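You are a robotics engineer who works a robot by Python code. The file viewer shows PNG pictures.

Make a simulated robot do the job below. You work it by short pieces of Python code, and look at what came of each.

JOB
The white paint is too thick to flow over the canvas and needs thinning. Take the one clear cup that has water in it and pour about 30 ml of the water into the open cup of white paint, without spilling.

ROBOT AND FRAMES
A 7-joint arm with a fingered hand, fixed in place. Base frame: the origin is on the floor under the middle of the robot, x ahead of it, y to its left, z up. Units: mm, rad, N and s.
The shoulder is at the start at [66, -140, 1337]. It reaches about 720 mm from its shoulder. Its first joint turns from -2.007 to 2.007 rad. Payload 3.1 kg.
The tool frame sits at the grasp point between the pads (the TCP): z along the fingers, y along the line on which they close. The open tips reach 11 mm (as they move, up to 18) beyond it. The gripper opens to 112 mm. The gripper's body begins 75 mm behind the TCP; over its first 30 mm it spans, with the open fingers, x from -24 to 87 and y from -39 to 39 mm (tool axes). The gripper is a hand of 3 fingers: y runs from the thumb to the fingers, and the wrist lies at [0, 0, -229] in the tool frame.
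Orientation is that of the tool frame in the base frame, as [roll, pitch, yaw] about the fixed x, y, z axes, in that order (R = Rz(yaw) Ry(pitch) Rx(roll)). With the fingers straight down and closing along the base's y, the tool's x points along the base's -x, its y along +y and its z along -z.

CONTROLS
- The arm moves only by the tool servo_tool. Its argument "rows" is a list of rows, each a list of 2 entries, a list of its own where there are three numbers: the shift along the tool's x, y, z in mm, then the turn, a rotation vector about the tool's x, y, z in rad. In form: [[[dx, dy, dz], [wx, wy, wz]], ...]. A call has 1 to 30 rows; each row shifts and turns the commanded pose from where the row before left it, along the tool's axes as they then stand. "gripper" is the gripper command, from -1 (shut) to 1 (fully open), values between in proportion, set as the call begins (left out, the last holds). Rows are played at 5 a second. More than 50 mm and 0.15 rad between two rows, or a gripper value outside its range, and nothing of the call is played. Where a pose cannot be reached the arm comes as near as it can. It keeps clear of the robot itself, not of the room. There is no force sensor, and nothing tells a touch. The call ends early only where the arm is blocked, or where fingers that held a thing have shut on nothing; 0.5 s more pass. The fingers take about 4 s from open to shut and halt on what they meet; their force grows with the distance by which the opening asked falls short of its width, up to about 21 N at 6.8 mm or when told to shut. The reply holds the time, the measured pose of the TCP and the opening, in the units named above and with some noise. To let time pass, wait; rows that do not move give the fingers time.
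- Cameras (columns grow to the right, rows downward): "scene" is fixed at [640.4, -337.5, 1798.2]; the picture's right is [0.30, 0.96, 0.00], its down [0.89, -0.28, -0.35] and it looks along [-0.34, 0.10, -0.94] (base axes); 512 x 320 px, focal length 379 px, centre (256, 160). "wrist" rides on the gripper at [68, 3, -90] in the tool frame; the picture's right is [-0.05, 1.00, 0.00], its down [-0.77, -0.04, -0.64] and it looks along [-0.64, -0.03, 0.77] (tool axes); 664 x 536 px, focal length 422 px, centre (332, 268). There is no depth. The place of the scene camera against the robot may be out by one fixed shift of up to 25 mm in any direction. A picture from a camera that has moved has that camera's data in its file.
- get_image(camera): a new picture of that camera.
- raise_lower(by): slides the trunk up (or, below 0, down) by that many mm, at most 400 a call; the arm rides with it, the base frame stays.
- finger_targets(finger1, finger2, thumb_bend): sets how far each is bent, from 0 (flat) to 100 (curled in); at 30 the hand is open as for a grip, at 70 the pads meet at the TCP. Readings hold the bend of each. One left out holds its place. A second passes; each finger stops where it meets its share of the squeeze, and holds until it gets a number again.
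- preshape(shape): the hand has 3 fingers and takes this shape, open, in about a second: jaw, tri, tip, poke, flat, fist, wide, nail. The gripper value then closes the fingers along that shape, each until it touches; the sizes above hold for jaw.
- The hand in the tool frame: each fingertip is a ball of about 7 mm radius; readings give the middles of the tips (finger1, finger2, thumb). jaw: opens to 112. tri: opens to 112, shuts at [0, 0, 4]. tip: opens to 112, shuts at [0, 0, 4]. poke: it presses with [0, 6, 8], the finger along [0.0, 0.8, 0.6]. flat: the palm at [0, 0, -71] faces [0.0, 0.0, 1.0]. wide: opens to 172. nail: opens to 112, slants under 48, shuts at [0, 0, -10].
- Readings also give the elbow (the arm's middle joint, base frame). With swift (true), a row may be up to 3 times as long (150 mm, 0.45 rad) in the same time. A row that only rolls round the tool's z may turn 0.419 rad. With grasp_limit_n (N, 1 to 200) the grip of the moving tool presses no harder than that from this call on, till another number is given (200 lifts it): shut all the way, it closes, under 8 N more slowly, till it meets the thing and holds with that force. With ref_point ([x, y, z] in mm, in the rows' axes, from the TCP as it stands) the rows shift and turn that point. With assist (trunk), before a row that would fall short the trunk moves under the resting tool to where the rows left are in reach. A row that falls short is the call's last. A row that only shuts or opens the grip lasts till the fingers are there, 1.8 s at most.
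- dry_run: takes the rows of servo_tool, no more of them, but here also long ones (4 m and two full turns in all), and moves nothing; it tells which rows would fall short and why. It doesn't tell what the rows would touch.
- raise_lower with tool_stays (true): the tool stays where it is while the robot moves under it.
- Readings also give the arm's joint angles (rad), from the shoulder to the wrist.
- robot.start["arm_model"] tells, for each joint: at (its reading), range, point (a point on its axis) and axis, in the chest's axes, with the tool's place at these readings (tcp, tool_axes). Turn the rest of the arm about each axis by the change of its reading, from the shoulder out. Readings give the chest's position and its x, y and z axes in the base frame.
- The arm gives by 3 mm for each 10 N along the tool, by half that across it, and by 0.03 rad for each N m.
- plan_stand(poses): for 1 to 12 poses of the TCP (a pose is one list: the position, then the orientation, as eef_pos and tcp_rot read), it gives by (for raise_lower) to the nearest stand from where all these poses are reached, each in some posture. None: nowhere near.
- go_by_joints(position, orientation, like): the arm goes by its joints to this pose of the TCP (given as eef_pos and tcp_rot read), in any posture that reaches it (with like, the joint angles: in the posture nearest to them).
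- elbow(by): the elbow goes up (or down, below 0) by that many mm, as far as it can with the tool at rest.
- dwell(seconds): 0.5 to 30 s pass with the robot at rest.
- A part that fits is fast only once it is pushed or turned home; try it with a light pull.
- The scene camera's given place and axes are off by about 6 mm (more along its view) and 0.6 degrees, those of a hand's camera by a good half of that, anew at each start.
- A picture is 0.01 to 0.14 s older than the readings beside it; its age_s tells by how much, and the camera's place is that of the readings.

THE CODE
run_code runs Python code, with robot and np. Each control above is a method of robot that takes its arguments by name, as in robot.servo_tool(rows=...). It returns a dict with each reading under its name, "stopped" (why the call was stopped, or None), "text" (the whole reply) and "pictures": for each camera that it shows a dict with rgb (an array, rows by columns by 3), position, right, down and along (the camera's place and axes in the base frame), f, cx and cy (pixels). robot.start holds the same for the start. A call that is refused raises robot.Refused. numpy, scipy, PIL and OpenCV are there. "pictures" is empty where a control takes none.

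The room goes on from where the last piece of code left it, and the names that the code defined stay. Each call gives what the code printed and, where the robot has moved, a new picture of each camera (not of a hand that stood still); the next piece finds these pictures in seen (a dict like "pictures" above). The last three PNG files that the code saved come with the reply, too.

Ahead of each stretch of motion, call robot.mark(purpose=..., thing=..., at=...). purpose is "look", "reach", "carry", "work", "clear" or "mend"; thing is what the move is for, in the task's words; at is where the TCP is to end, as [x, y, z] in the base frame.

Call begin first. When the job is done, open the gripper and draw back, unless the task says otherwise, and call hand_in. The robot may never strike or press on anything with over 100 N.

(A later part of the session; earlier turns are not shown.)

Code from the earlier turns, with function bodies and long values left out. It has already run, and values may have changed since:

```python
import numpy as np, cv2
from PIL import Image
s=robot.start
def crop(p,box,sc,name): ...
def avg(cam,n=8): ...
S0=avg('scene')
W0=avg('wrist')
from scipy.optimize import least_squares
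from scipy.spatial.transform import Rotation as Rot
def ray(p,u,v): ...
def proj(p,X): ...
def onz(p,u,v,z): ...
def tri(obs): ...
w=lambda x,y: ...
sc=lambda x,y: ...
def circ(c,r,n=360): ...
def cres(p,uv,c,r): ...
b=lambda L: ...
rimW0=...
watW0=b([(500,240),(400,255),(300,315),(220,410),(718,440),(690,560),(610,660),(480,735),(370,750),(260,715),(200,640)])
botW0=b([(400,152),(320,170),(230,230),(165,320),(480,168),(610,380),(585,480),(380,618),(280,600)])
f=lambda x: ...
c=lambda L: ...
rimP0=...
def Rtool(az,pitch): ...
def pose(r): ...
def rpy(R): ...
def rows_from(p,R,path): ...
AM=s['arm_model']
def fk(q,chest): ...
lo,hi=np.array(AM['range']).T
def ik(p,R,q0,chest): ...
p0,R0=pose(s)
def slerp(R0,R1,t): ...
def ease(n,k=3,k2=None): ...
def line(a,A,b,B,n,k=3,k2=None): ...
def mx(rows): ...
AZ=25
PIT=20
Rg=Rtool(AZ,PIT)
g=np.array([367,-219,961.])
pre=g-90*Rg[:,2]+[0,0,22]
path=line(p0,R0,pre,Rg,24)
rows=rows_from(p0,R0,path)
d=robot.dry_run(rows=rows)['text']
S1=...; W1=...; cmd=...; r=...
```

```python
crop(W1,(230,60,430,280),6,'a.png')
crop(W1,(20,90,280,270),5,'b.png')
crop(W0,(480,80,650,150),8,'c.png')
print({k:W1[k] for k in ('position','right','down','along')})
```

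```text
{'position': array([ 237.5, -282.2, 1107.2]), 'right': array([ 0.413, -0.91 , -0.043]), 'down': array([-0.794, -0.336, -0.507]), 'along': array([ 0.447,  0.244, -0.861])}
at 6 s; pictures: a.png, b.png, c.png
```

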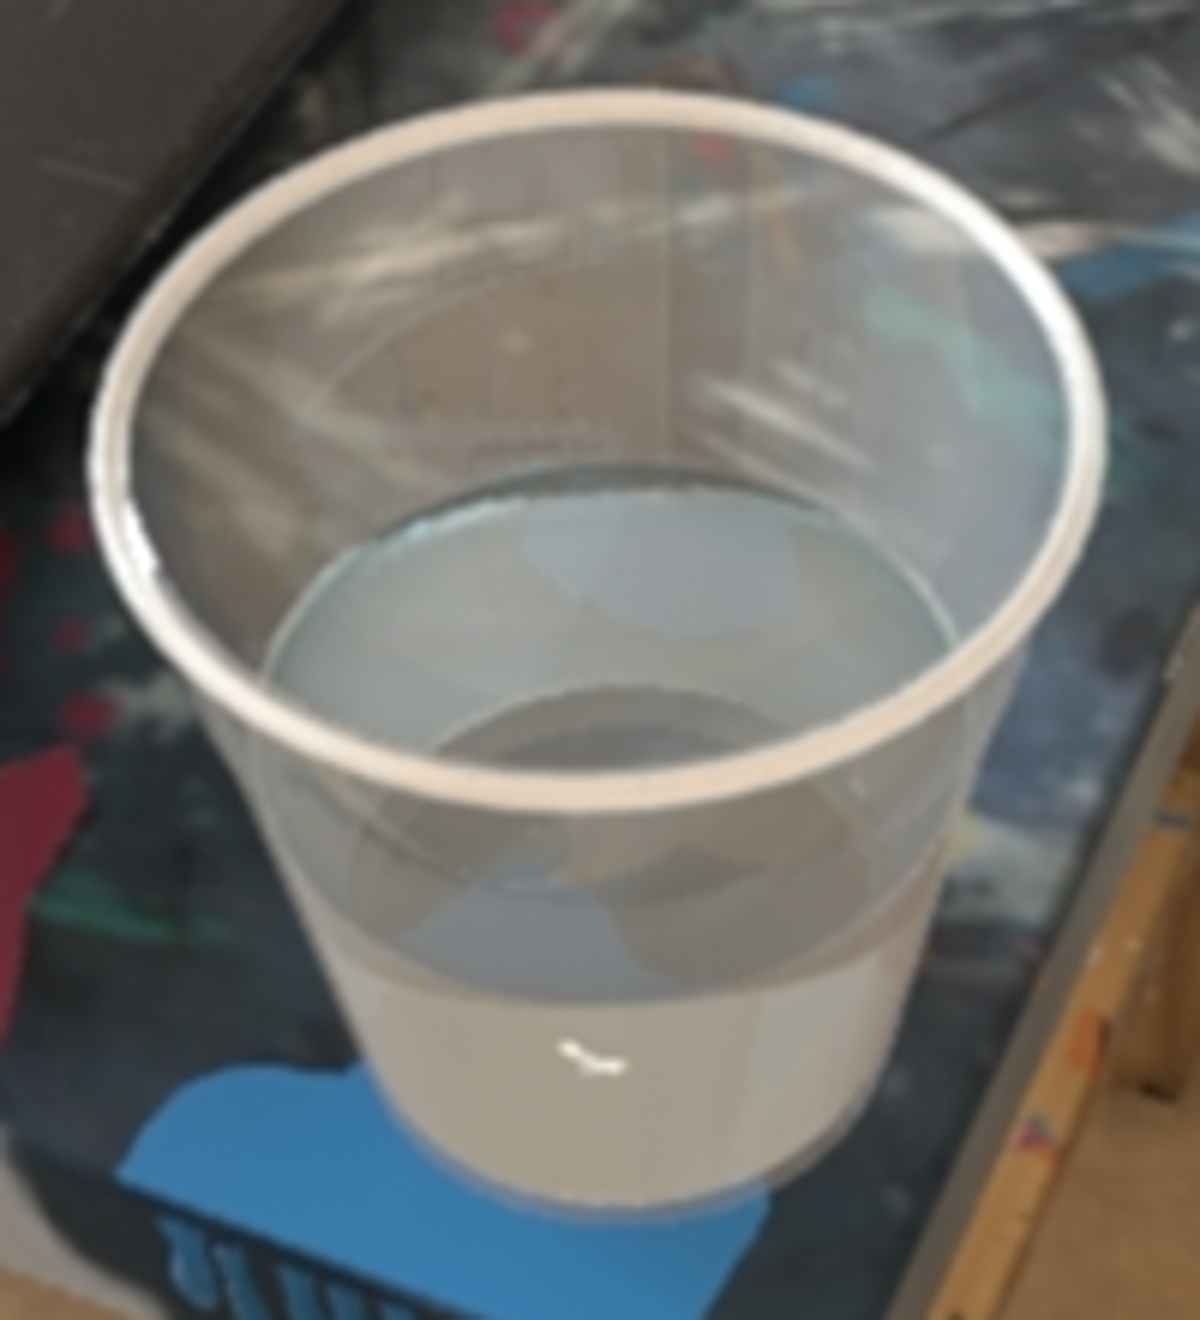

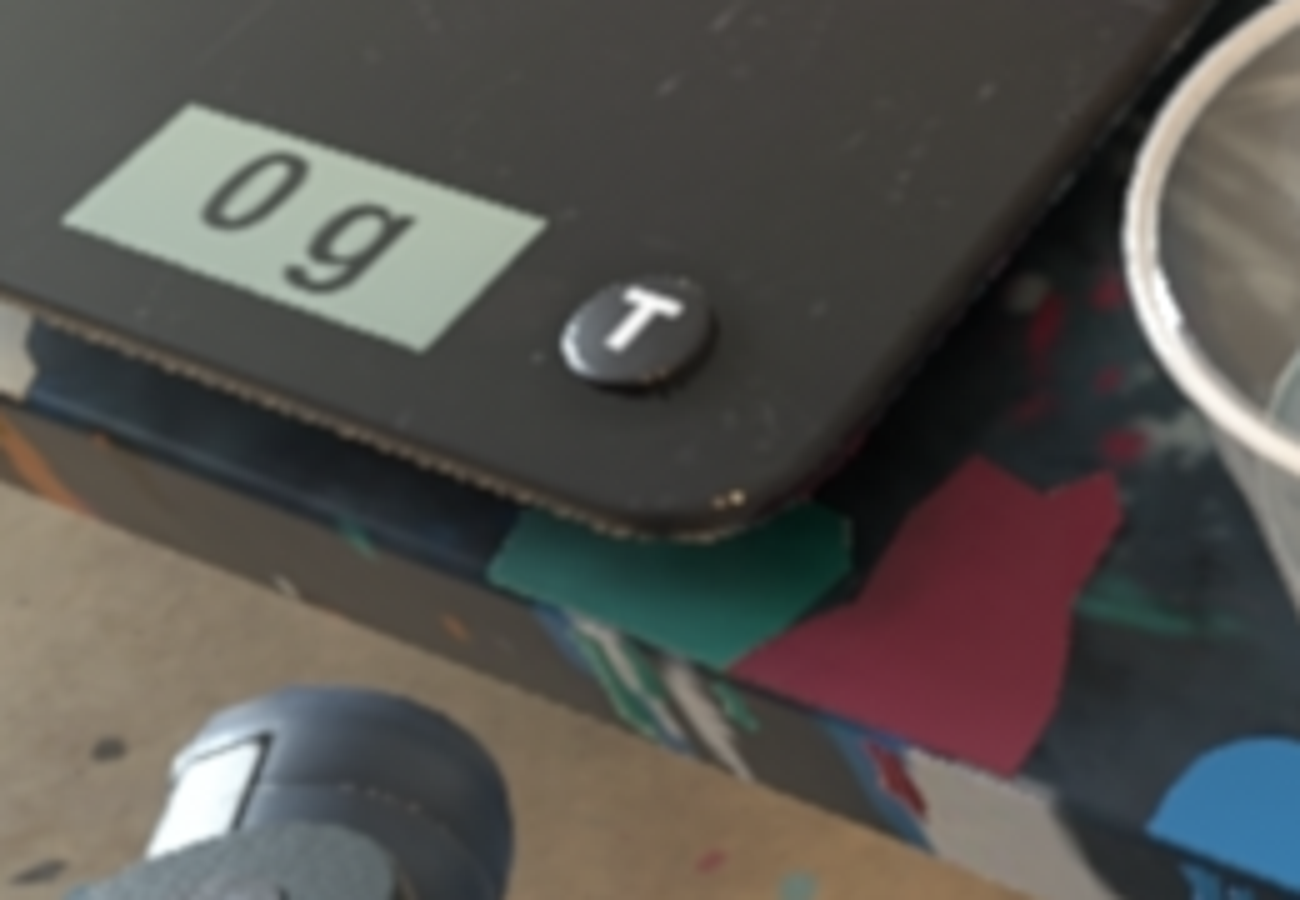

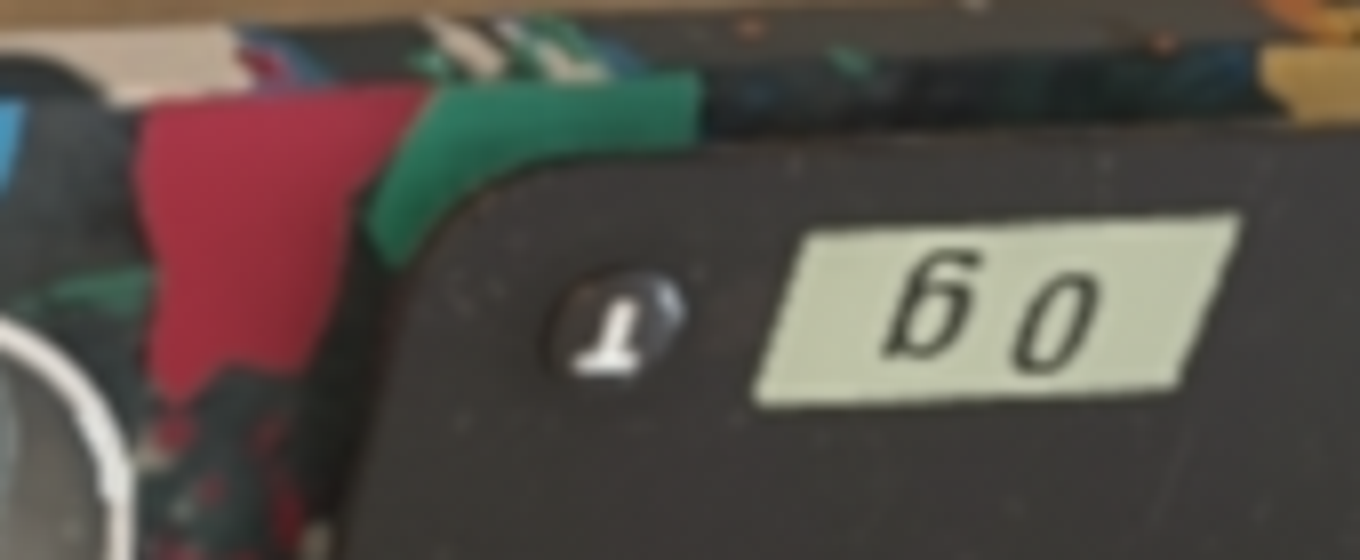

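```python
a1=lambda L:[(230+x/6,60+y/6) for x,y in L]
b1=lambda x,y:(20+x/5,90+y/5); c0=lambda x,y:(480+x/8,80+y/8)
rimW1=a1([(600,105),(760,120),(900,170),(1020,262),(1080,380),(1082,490),(1020,615),(900,715),(750,776),(600,793),(440,780),(280,720),(160,610),(108,470),(135,345),(230,225),(400,135)])
watW1=a1([(630,461),(520,472),(400,516),(310,590),(265,680),(740,472),(840,515),(920,590),(955,650),(958,780),(915,872),(820,958),(720,994),(600,1006),(480,992),(370,940),(300,868),(265,780)])
botW1=a1([(620,1222),(540,1212),(460,1176),(405,1125),(700,1215),(780,1186),(850,1125)])
feats=[('s',c0(806,233),b1(421,355),sc(442,314)),('s',c0(1243,212),b1(59,220),sc(541,286)),('s',c0(1178,388),b1(190,101),sc(558,326)),('s',c0(751,409),b1(549,220),sc(457,355)),
('t',c0(699,72),b1(488,577),None),('t',c0(437,88),b1(727,667),None),('t',c0(143,106),b1(1014,777),sc(276,347)),('t',c0(228,368),b1(978,454),None),('t',b([(731,28)])[0],a1([(114,1174)])[0],None),('t',b([(228,49)])[0],(340,291),None),('t',w(218,548),None,sc(258,598)),('t',w(545,972),None,sc(680,893))]
def adj(p,e):
    A=np.c_[p['right'],p['down'],p['along']];B=A@Rot.from_rotvec(e[3:6]).as_matrix()
    q=dict(p);q['position']=p['position']+A@e[:3];q['right'],q['down'],q['along']=B.T;return q
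sW=lambda L:[(240+x/16,140+y/16) for x,y in L]; sP=lambda L:[(270+x/16,230+y/16) for x,y in L]
rimS=sW([(415,183),(540,215),(640,320),(668,430),(620,565),(520,635),(420,652),(300,622),(205,530),(172,420),(215,295),(310,212)])
rimPS=sP([(470,183),(600,220),(720,335),(775,500),(735,650),(620,760),(490,790),(340,745),(230,635),(185,480),(225,335),(330,222)])
sg=np.array([3,3,3,.006,.006,.006])
def F(x):
    e=x[:6];e0=x[6:12];e1=x[12:18];es=x[18:24]
    A=adj(W0,e+e0);B=adj(W1,e+e1);S=adj(S0,es)
    zt,zs,cx,cy,zr,rr,zw,rw,rb,px,py,pz,pr=x[24:37]
    out=[e/sg,e0/[.7,.7,.7,.001,.001,.001],e1/[.7,.7,.7,.001,.001,.001],es/[14,14,16,.01,.01,.01]]
    for i,(k,u0,u1,us) in enumerate(feats):
        X=np.r_[x[37+2*i:39+2*i],zt if k=='t' else zs]
        for p,u in((A,u0),(B,u1),(S,us)):
            if u is not None: out.append((proj(p,X)[0]-u)/.5)
    out+=[cres(A,rimW0,(cx,cy,zr),rr)/.4,cres(B,rimW1,(cx,cy,zr),rr)/.25,cres(S,rimS,(cx,cy,zr),rr)/1,cres(A,watW0,(cx,cy,zw),rw)/.8,cres(B,watW1,(cx,cy,zw),rw)/.3,cres(B,botW1,(cx,cy,zt),rb)/.4,cres(A,botW0[:5],(cx,cy,zt),rb)/1,cres(A,rimP0,(px,py,pz),pr)/1,cres(S,rimPS,(px,py,pz),pr)/1]
    return np.concatenate(out)
x0=np.r_[np.zeros(24),914,937,367,-219,985,35,950,29,24,588,-220,996,40,np.concatenate([onz(W0,*f[1],914)[:2] for f in feats])]
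r_=least_squares(F,x0,x_scale='jac');X=r_.x
print(X[:6],X[6:12],X[12:18],X[18:24]);sd=np.sqrt(np.diag(np.linalg.inv(r_.jac.T@r_.jac)))
for n,v,d in zip('zt,zs,cx,cy,zr,rr,zw,rw,rb,px,py,pz,pr'.split(','),X[24:37],sd[24:37]):print(n,round(v,2),round(d,2))
print(np.sqrt(np.mean(r_.fun**2)),np.abs(r_.fun).max())
EW=X[:6].copy();ES=X[18:24].copy()
B=adj(W1,X[:6]+X[12:18])
print('paint bottom',[onz(B,u,v,X[24]) for u,v in [(415,33),(445,46),(478,34)]])
print('scale edge',[onz(B,u,v,X[25]) for u,v in [(185,183),(250,97),(315,20)]])
```

```text
[-1.636 -2.84   0.248 -0.006  0.008 -0.004] [-0.038 -0.094  0.18   0.    -0.     0.   ] [-0.051 -0.061 -0.167 -0.001  0.    -0.   ] [  6.438  -2.22  -11.368  -0.003   0.008   0.003]
zt 905.2 3.07
zs 920.46 2.99
cx 370.36 1.94
cy -214.07 0.89
zr 978.21 2.73
rr 36.0 0.19
zw 946.13 2.82
rw 30.2 0.18
rb 25.83 0.38
px 595.22 2.75
py -213.52 1.2
pz 990.15 2.97
pr 39.26 0.31
1.2761137794665574 11.854653946717008
paint bottom [array([ 572.004, -195.486,  905.195]), array([ 563.906, -223.023,  905.195]), array([ 588.876, -242.802,  905.195])]
scale edge [array([ 354.665, -124.738,  920.465]), array([ 436.504, -122.03 ,  920.465]), array([ 535.414, -123.823,  920.465])]
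at 6 s; pictures: none, as the robot has not moved
```

```python
print(np.round(r_.fun[24:],1))
r_=least_squares(F,X,x_scale='jac',loss='soft_l1',f_scale=1.0);X=r_.x
print(np.round(r_.fun[24:],1))
print(X[:6],X[6:12],X[12:18],X[18:24])
for n,v in zip('zt,zs,cx,cy,zr,rr,zw,rw,rb,px,py,pz,pr'.split(','),X[24:37]):print(n,round(v,2))
crop(W1,(240,230,400,330),7,'a.png')
crop(S1,(180,70,290,190),9,'b.png')
```

```text
[ 0.2 -0.2 -0.   0.  -0.2  1.  -0.8  1.1 -0.8  0.6  0.5  0.5 -1.4  0.1
 -0.8 -0.2  0.7 -0.1 -0.3 -0.5 -0.1 -0.1  0.5  0.7 -2.   0.2 -1.2 -0.4
 -1.  -0.3 -0.5 -0.4  0.3 -1.1  0.4 -0.8 -0.7 -1.  11.9  0.1  6.5  2.9
 -0.8  0.4 -0.5  0.  -0.   0.3 -0.1  0.2  0.5  0.7 -1.1 -0.6 -0.5  1.1
  0.4 -1.5  1.3  0.5 -1.1 -0.3  1.5  1.1 -0.3 -0.2  0.9 -0.7 -0.1 -0.9
  0.4  1.4 -0.9 -0.9 -0.9 -0.5 -0.9 -0.3  0.2  0.5  0.8 -0.5 -0.2 -0.4
 -1.3 -0.3  0.2  1.7  1.4  0.8  0.4 -0.5 -0.2  0.2 -0.1 -0.3  0.   0.
  0.5 -0.3  0.  -0.4 -0.4 -1.3 -1.7  0.6  0.3 -0.5 -0.5 -0.1  0.2 -0.7
 -0.3 -0.2  0.6  0.7 -0.7  1.4  0.8 -0.6 -0.3 -1.2  0.2  2.2  1.1  0.1
  0.8  0.1 -1.  -2.1 -0.4 -0.4 -0.6 -0.7  0.4  1.4  1.4 -0.4 -0.7 -1.
 -0.4 -0.4  0.9 -0.1 -0.7  0.1  1.3  1.3  1.9  0.5 -0.3 -0.6  1.6  3.
 -0.3 -0.9 -1.3 -0.4 -0.5 -0.6 -0.7 -1.  -0.8 -0.6 -1.2 -0.7]
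[ 0.6 -0.5  0.2 -0.1 -0.6  0.6 -0.1  0.9 -0.3  0.5  0.1  0.1 -0.7 -0.1
 -0.2 -0.3  0.3 -0.5  0.2 -0.7  0.2 -0.2  0.2  0.3 -0.6  0.3 -0.4 -0.
  0.  -0.2  0.1 -0.1  1.1 -1.   0.7 -0.3 -0.1 -0.5 17.1  0.6  0.5  0.6
 -0.2  0.6 -0.2  0.2  0.4  0.6  0.   0.3  0.4  0.2 -1.1 -0.1 -0.3  0.7
  0.2 -1.   1.1  0.3 -1.3 -0.5  1.2  0.9 -0.4 -0.1  1.2 -0.4 -0.  -1.
  0.2  1.2 -0.5 -0.6 -0.6 -0.3 -0.8 -0.3  0.3  0.7  1.  -0.4 -0.2 -0.4
 -1.3 -0.3  0.4  2.   1.9  0.8  0.3 -0.6 -0.3  0.1 -0.1 -0.2  0.1  0.1
  0.5 -0.2  0.  -0.4 -0.4 -1.2 -1.6  0.3  0.  -0.7 -0.6 -0.1  0.3 -0.5
 -0.2 -0.1  0.8  0.7 -0.6  1.4  0.8 -0.7 -0.4 -1.3  0.2  2.2  1.2  0.2
  0.8  0.1 -1.  -2.1 -0.7 -0.5 -0.4 -0.   0.2  1.4  1.7 -0.2 -0.5 -0.7
  0.1 -0.2  1.5  0.4 -0.5  0.   0.9  0.9  1.7  0.6  0.1 -0.1  2.2  3.5
 -0.1 -0.7 -1.1 -0.2 -0.3 -0.4 -0.5 -0.8 -0.6 -0.4 -1.1 -0.5]
[-0.741 -2.226  0.042 -0.005  0.006 -0.007] [-0.018 -0.064  0.112  0.    -0.     0.   ] [-0.021 -0.033 -0.11  -0.     0.    -0.   ] [  7.964   0.112 -10.029  -0.001   0.006   0.001]
zt 904.27
zs 921.46
cx 370.04
cy -214.56
zr 978.2
rr 35.98
zw 946.21
rw 30.2
rb 25.29
px 594.65
py -213.72
pz 990.54
pr 38.97
at 6 s; pictures: a.png, b.png
```

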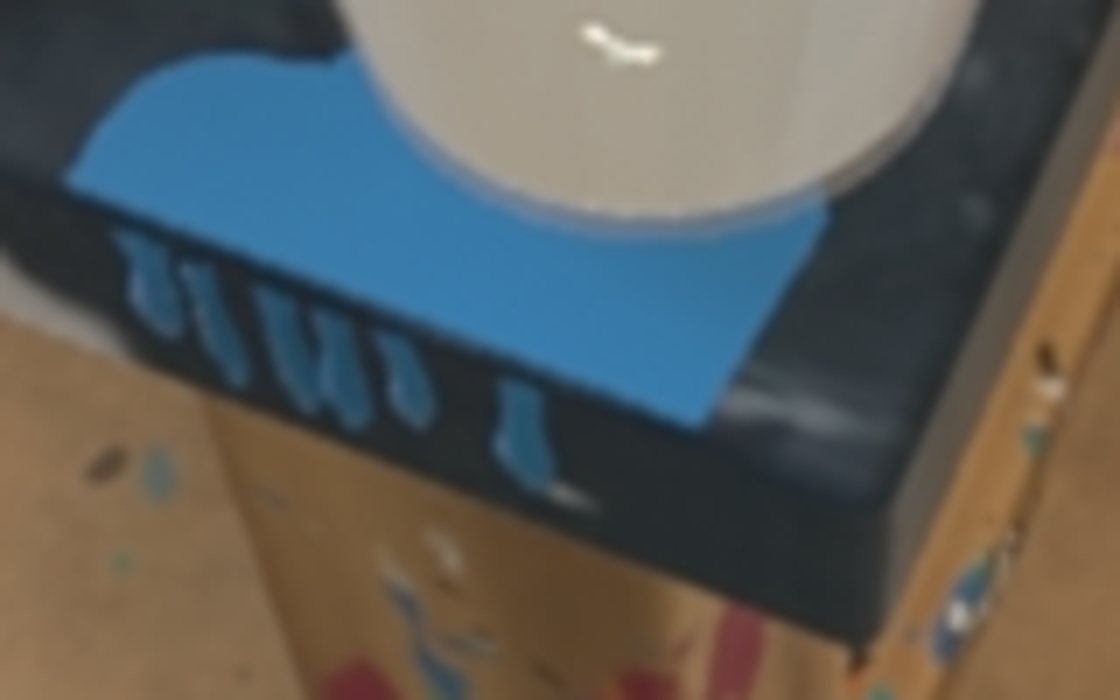

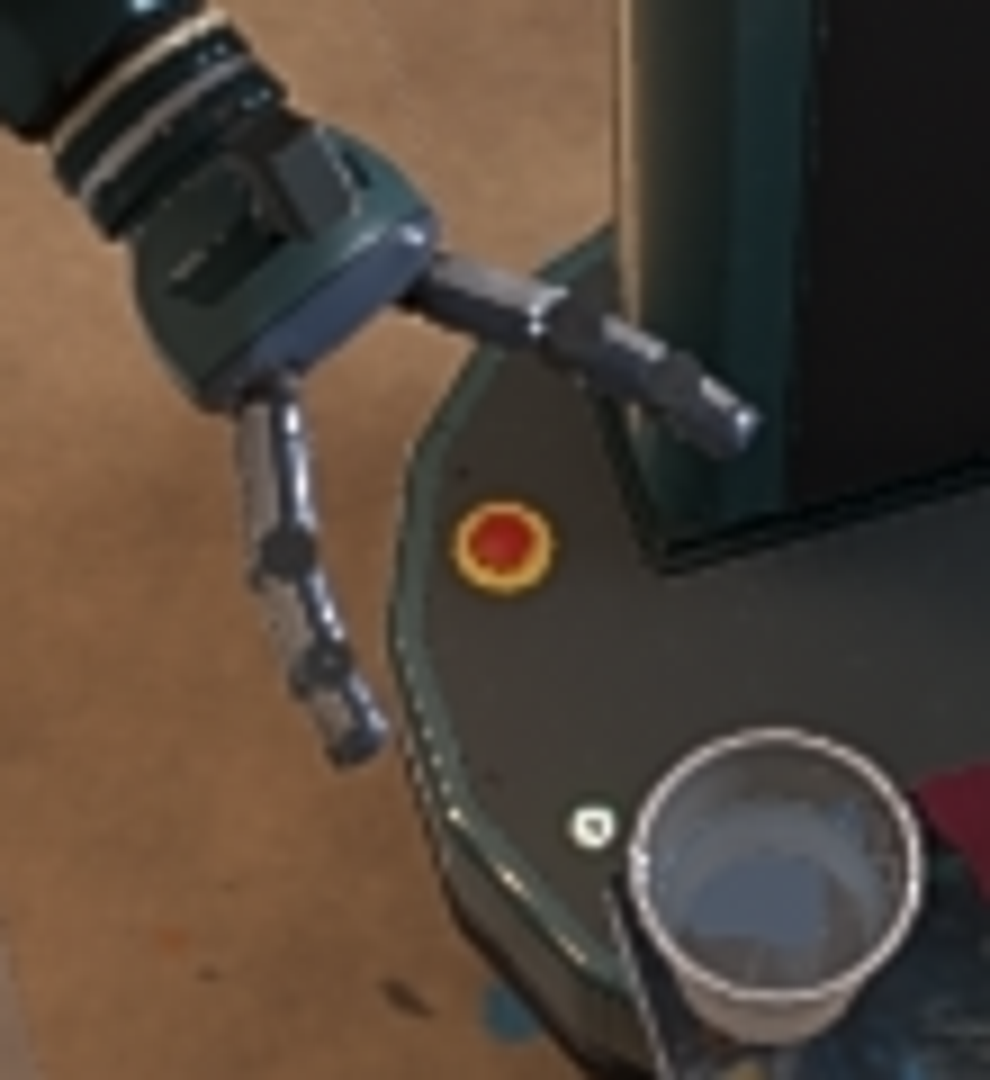

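```python
feats[7]=('t',c0(228,368),b1(1045,492),None)
tips1=pose(r)[0]+np.array(r['fingertips'])@pose(r)[1].T
def F2(x):
    S=adj(S0,x[18:24])
    return np.r_[F(x),((proj(S,tips1[[0,2]])-[(219.1,151.7),(260.9,117.2)])/.7).ravel()]
r_=least_squares(F2,X,x_scale='jac',loss='soft_l1',f_scale=1.5);X=r_.x
print(X[:6],X[18:24],r_.fun[-4:],np.abs(r_.fun).max())
G=dict(zip('zt,zs,cx,cy,zr,rr,zw,rw,rb,px,py,pz,pr'.split(','),X[24:37]));print({k:round(float(v),1) for k,v in G.items()})
EW=X[:6].copy();ES=X[18:24].copy()
g=np.array([G['cx'],G['cy'],G['zt']+43])
assert np.linalg.norm(g-[370,-214.5,947])<5
path=line(*cmd,g,Rg,9,2,3)
robot.mark(purpose='reach',thing='clear cup with water',at=g.tolist())
r=robot.servo_tool(rows=rows_from(*cmd,path));cmd=path[-1];print(r['text'])
W2=avg('wrist');r2=r
```

```text
[ 0.093 -2.306  4.502 -0.004  0.006 -0.008] [ 7.967  3.021 -5.279 -0.001  0.007 -0.   ] [ 1.906 -0.374 -0.992  1.078] 3.33983659136301
{'zt': 900.2, 'zs': 917.9, 'cx': 372.5, 'cy': -214.1, 'zr': 974.5, 'rr': 36.0, 'zw': 942.5, 'rw': 30.2, 'rb': 25.1, 'px': 596.6, 'py': -213.3, 'pz': 986.9, 'pr': 39.0}
time: 8.2
eef_pos: [373.8, -213.7, 943.3]
tcp_rot: [3.139, -1.221, 0.445]
finger_gap: 112.1
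shape: jaw
bend: [30.0, 30.0, 30.0]
fingertips: [[10.1, 61.9, 5.1], [-9.5, 61.7, 5.4], [0.2, -63.0, 4.1]]
joint angles: [1.203, -0.009, 1.911, 1.48, 1.599, 1.216, -1.84]
elbow: [188.3, -325.6, 1245.9]
joints allow a turn about the tool's z of: [4.712, -1.222]
trunk travel left (down, up): [-934.0, 56.0]
chest position: [0.5, 0.1, 1360.8]
chest axes: [[1.0, 0.0, 0.0], [0.0, 1.0, 0.0009], [0.0, -0.0009, 1.0]]
at 8 s; pictures: scene, wrist
```

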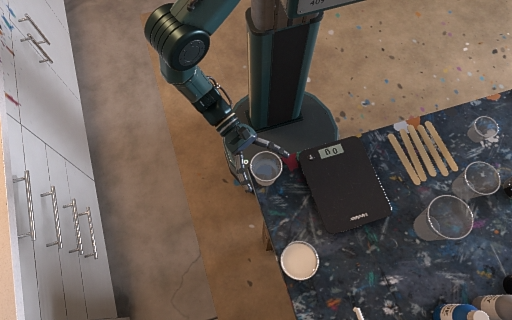

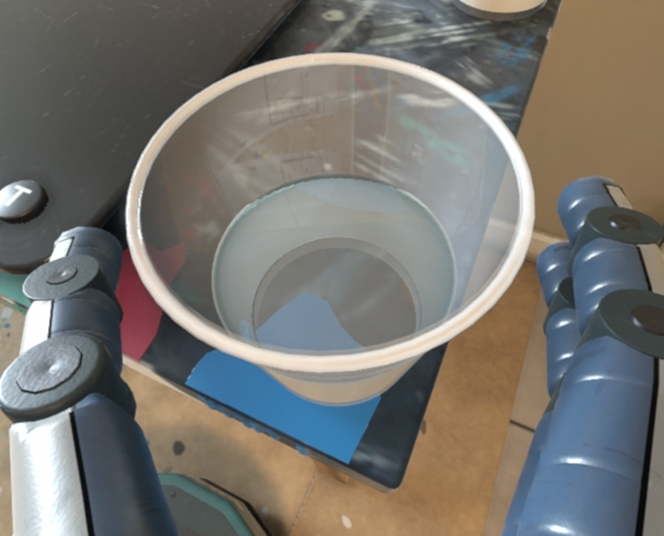

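```python
from scipy.ndimage import map_coordinates, gaussian_filter1d
def samp(p,uv):
    return np.stack([map_coordinates(p['rgbf'][...,c],[uv[...,1]-.5,uv[...,0]-.5],order=1,mode='nearest') for c in range(3)],-1)
def normals(uv):
    t=np.roll(uv,-1,0)-np.roll(uv,1,0);n=np.c_[t[:,1],-t[:,0]];n/=np.linalg.norm(n,axis=1)[:,None]
    if np.mean(np.sum(n*(uv-uv.mean(0)),1))<0:n=-n
    return n
def rimpts(p,uv,hw=20):
    n=normals(uv);ss=np.arange(-hw,hw+.01,.25);out=[];ws=[]
    for u,m in zip(uv,n):
        I=samp(p,u+ss[:,None]*m).mean(1);d=gaussian_filter1d(I,3,order=1)
        i,j=d.argmax(),d.argmin()
        if 0<ss[j]-ss[i]<26: out.append(u+m*(ss[i]+ss[j])/2);ws.append(ss[j]-ss[i])
    return np.array(out),np.array(ws)
def over(p,curves,box,scl,name):
    im=np.array(Image.fromarray(p['rgb']).crop(box).resize((int((box[2]-box[0])*scl),int((box[3]-box[1])*scl)),Image.BICUBIC))
    for uv,col in curves:
        for u,v in uv: cv2.circle(im,(int((u-box[0])*scl),int((v-box[1])*scl)),2,col,-1)
    Image.fromarray(im).save(name)
C=adj(W2,EW)
uv=proj(C,circ((G['cx'],G['cy'],G['zr']),G['rr'],36));rimW2,ws=rimpts(W2,uv);print(ws)
q=least_squares(lambda x:cres(C,rimW2,x,36.0),[370,-214,975],loss='soft_l1',f_scale=.2);print(q.x,q.fun.round(2))
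over(W2,[(rimW2,(255,0,0)),(proj(C,circ(q.x-[0,0,32],30.2,36)),(0,255,0)),(proj(C,circ(q.x-[0,0,74.3],25.1,36)),(255,255,0))],(110,40,550,420),3,'a.png')
crop(W2,(200,160,470,420),5,'b.png')
```

```text
[11.25 11.5  11.75 11.75 12.   12.25 12.75 13.   13.5  13.75 14.25 14.75
 14.5  14.5  15.75 16.5  16.75 15.75 15.25 15.   16.25 16.   16.25 16.75
 16.25 16.5  15.75 14.25 15.5  14.75 13.75 13.5  12.75 12.25 11.75 12.  ]
[ 371.804 -214.644  976.483] [ 0.02 -0.06 -0.06 -0.02 -0.05 -0.08  0.02 -0.1  -0.09  0.02 -0.02  0.01
  0.09  0.07  0.05  0.05  0.01  0.09  0.11 -0.03 -0.04 -0.05 -0.08 -0.08
 -0.07 -0.02 -0.05  0.02 -0.03 -0.04  0.02  0.11  0.06  0.13  0.13  0.  ]
at 8 s; pictures: a.png, b.png
```

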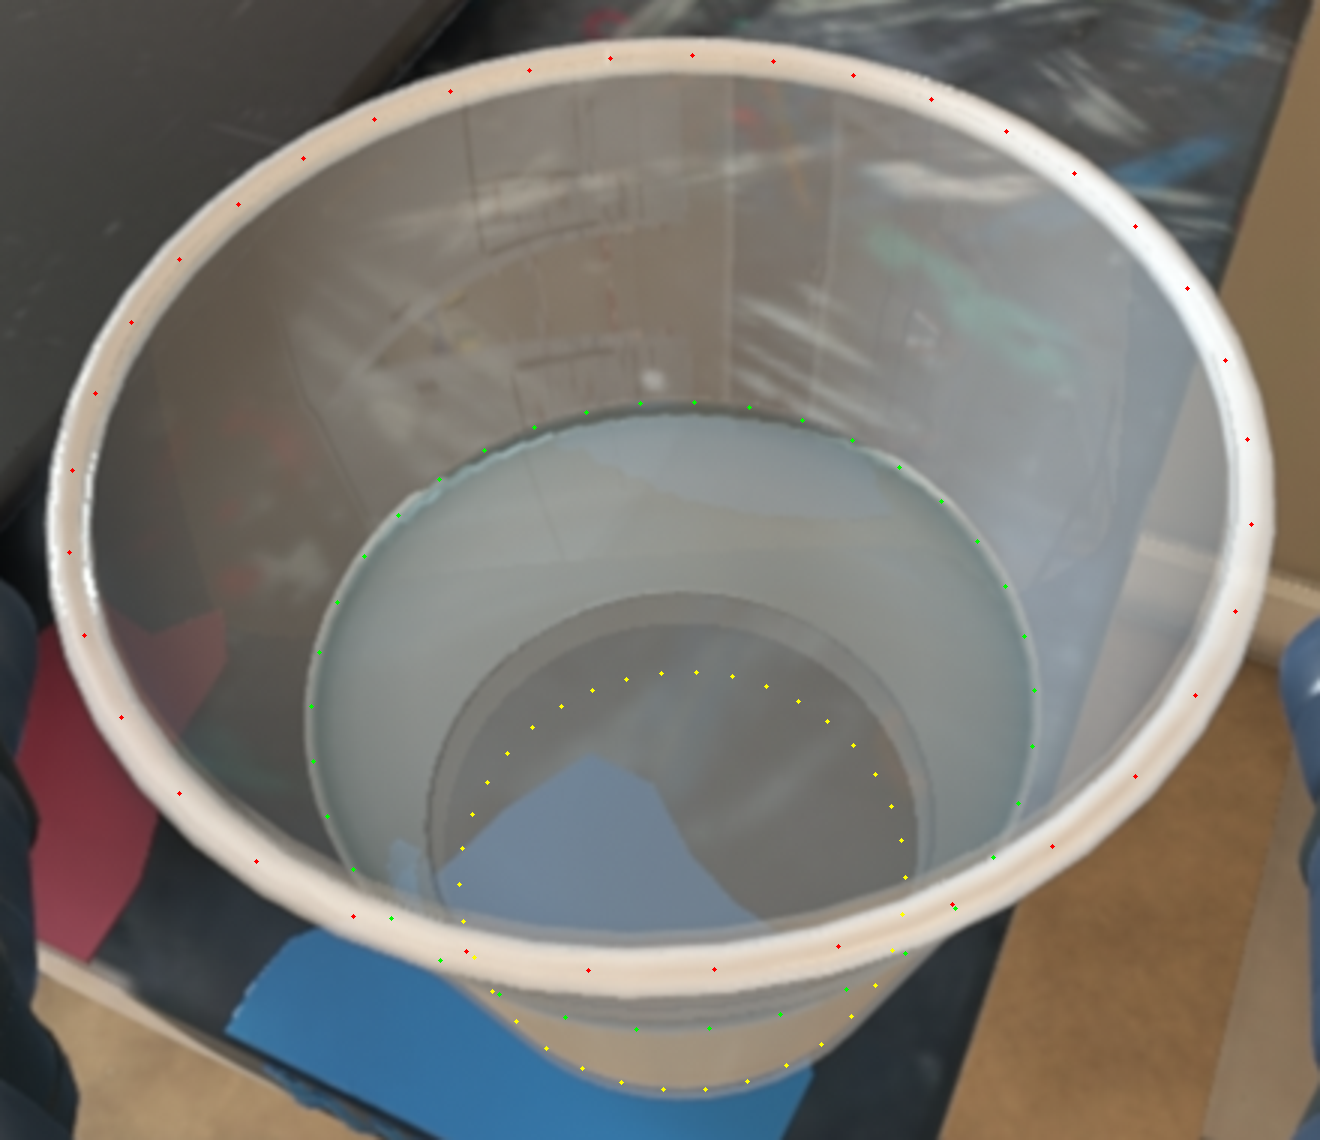

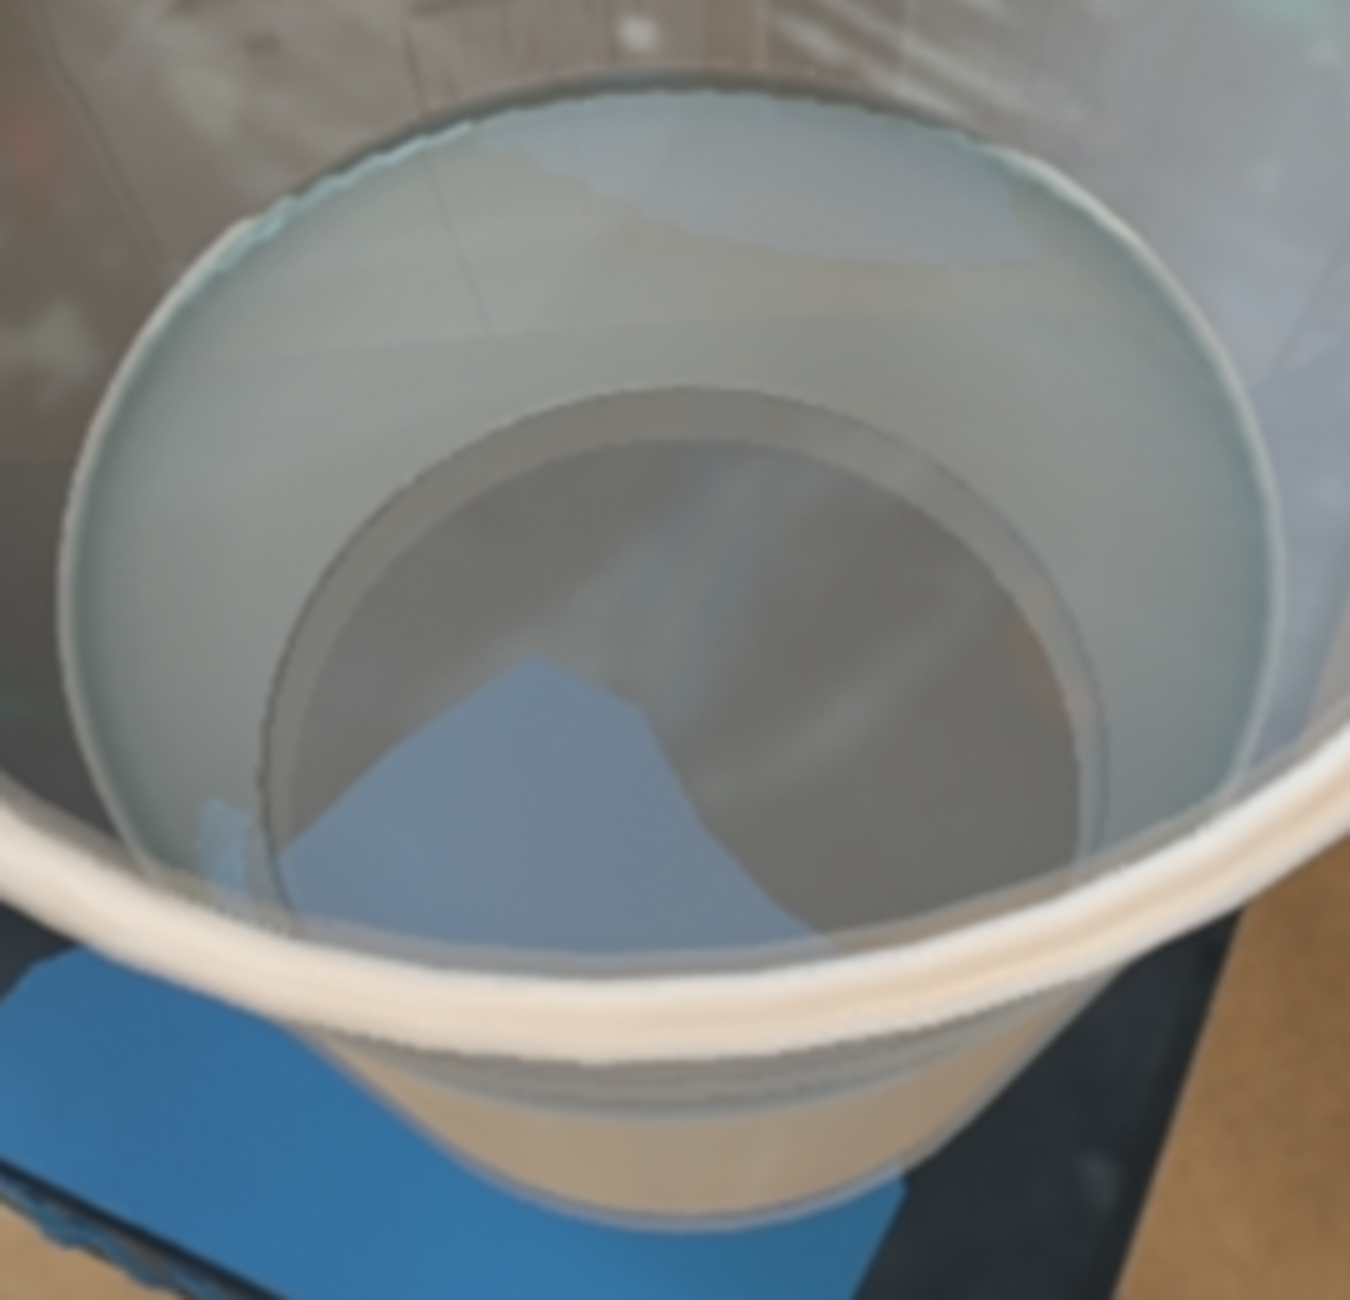

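```python
b2=lambda L:[(200+x/5,160+y/5) for x,y in L]
watW2=b2([(670,68),(500,102),(330,172),(245,220),(130,360),(70,500),(57,620),(75,760),(120,850),(1000,145),(1130,220),(1230,370),(1280,520),(1283,650),(1255,770),(630,1122),(500,1108),(800,1100),(900,1062)])
cup2=q.x.copy()
qq=least_squares(lambda x:cres(C,watW2,(cup2[0],cup2[1],cup2[2]-x[0]),x[1]),[32,30]);print(qq.x,qq.fun.round(2))
Z=[[0,0,0],[0,0,0]]
robot.mark(purpose='reach',thing='clear cup with water',at=g.tolist())
r=robot.servo_tool(rows=[Z]*3,gripper=-1,grasp_limit_n=8);print(r['text'])
W3=avg('wrist');r3=r
```

```text
[32.096 30.579] [-0.16 -0.89 -0.62  0.17 -0.01  0.17  0.22  0.56  0.41 -0.04  0.88  0.1
  0.14  0.25  0.42 -0.17  0.01 -0.54 -0.92]
time: 11.5
eef_pos: [373.8, -213.9, 943.3]
tcp_rot: [3.139, -1.221, 0.445]
finger_gap: 53.8
shape: jaw
bend: [52.0, 53.0, 50.0]
fingertips: [[10.3, 32.1, 4.0], [-9.9, 31.1, 4.1], [-0.5, -37.0, 2.7]]
joint angles: [1.203, -0.009, 1.911, 1.482, 1.599, 1.216, -1.841]
elbow: [188.3, -325.6, 1245.9]
joints allow a turn about the tool's z of: [4.712, -1.222]
trunk travel left (down, up): [-934.0, 56.0]
chest position: [0.5, 0.0, 1360.8]
chest axes: [[1.0, 0.0, 0.0], [0.0, 1.0, 0.001], [0.0, -0.001, 1.0]]
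at 12 s; pictures: scene, wrist
```

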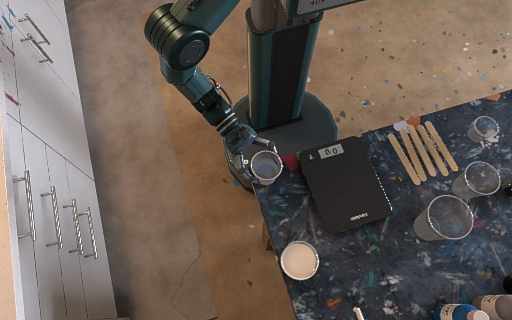

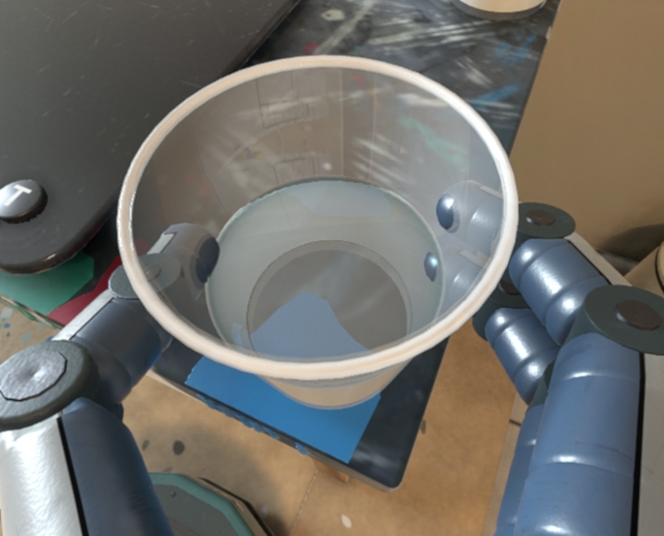

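```python
RR=36.0;HC=74.3
def ring(c,A,r,n=72,h=0):
    t=np.linspace(0,2*np.pi,n,endpoint=False); return c+np.c_[r*np.cos(t),r*np.sin(t),np.full(n,h)]@A.T
def pres(p,uv,c,n,r):
    D=np.array([ray(p,u,v) for u,v in uv]);P=p['position']+D*(((c-p['position'])@n)/(D@n))[:,None]
    return np.linalg.norm(P-c,axis=1)-r
def fitcup(W,rd,ct,At,hw=(26,16)):
    p,R=pose(rd);C=adj(W,EW);c=p+R@ct;A=R@At
    for h in hw:
        pts,ws=rimpts(W,proj(C,ring(c,A,RR)),h)
        f=lambda x:pres(C,pts,x[:3],(A@Rot.from_rotvec([x[3],x[4],0]).as_matrix())[:,2],RR)
        q=least_squares(f,np.r_[c,0,0],loss='cauchy',f_scale=.3,x_scale='jac')
        c=q.x[:3];A=A@Rot.from_rotvec([q.x[3],q.x[4],0]).as_matrix()
    print('n',len(pts),'med',np.median(abs(q.fun)).round(3),'rim c',c,'axis',A[:,2],'in tool',R.T@(c-p),R.T@A[:,2])
    return R.T@(c-p),R.T@A,c,A
Az=Rot.from_euler('z',AZ,degrees=True).as_matrix()
p,R=pose(r2);ct2,At2,c_,A_=fitcup(W2,r2,R.T@(cup2-p),R.T@Az)
ct3,At3,c3,A3=fitcup(W3,r3,ct2+[0,-2,0],At2)
# inner shape: depth d under the rim centre
def rin(d): return 34.9-(34.9-30.4)*d/32.1
DB=72.3
dd=np.linspace(0,DB,2000)
def vol(th,hl):  # tilt th (deg), level hl above the inner lip; ml
    t=np.radians(th);rr=rin(dd)
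    if th<1e-3: return np.trapezoid(np.pi*rr**2*(dd>-hl),dd)/1000
    x0=(34.9*np.sin(t)-hl-dd*np.cos(t))/np.sin(t);u=np.clip(x0/rr,-1,1)
    return np.trapezoid(rr**2*(np.arccos(u)-u*np.sqrt(1-u*u)),dd)/1000
print(rin(DB),vol(0,0),vol(0,-32.1),vol(0,-33))
for th in range(36,66,2):print(th,[round(vol(th,h),1) for h in(0,1,2,3)])
```

```text
n 72 med 0.029 rim c [ 371.757 -214.584  976.538] axis [0.    0.003 1.   ] in tool [ 30.463  -0.047 -13.481] [ 0.94  -0.002 -0.341]
n 72 med 0.024 rim c [ 370.519 -212.721  975.032] axis [-0.028 -0.007  1.   ] in tool [ 28.969  -2.443 -13.187] [ 0.929 -0.005 -0.369]
24.76448598130841 204.0188553895985 96.4170979275657 93.80280799692585
36 [np.float64(120.2), np.float64(124.1), np.float64(128.0), np.float64(131.8)]
38 [np.float64(114.9), np.float64(118.8), np.float64(122.7), np.float64(126.6)]
40 [np.float64(109.3), np.float64(113.3), np.float64(117.3), np.float64(121.2)]
42 [np.float64(103.5), np.float64(107.6), np.float64(111.6), np.float64(115.7)]
44 [np.float64(97.6), np.float64(101.7), np.float64(105.8), np.float64(109.9)]
46 [np.float64(91.3), np.float64(95.5), np.float64(99.7), np.float64(103.9)]
48 [np.float64(84.8), np.float64(89.1), np.float64(93.3), np.float64(97.6)]
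50 [np.float64(78.0), np.float64(82.3), np.float64(86.7), np.float64(91.0)]
52 [np.float64(70.9), np.float64(75.3), np.float64(79.7), np.float64(84.1)]
54 [np.float64(63.8), np.float64(68.1), np.float64(72.5), np.float64(76.9)]
56 [np.float64(56.9), np.float64(61.1), np.float64(65.4), np.float64(69.8)]
58 [np.float64(50.3), np.float64(54.3), np.float64(58.5), np.float64(62.8)]
60 [np.float64(43.9), np.float64(47.8), np.float64(51.9), np.float64(56.0)]
62 [np.float64(37.9), np.float64(41.7), np.float64(45.5), np.float64(49.6)]
64 [np.float64(32.3), np.float64(35.8), np.float64(39.5), np.float64(43.4)]
at 12 s; pictures: none, as the robot has not moved
```

```python
C=adj(W3,EW)
pts,_=rimpts(W3,proj(C,ring(c3,A3,RR)),16)
Pz=np.array([onz(C,u,v,976.54) for u,v in pts]);L=(Pz-Pz.mean(0))@Az
print(Pz.mean(0),cv2.fitEllipse(L[:,:2].astype(np.float32)))
over(W3,[(proj(C,ring(c3,A3,30.5,36,-32.1)),(0,255,0)),(proj(C,ring(c3,A3,25.5,36,-74.3)),(255,255,0))],(90,40,590,420),2.8,'a.png')
crop(W3,(200,160,470,420),5,'b.png')
```

```text
[ 369.643 -213.325  976.54 ] ((0.3031117618083954, -0.055899932980537415), (70.19347381591797, 71.96891021728516), 86.86863708496094)
at 12 s; pictures: a.png, b.png
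```

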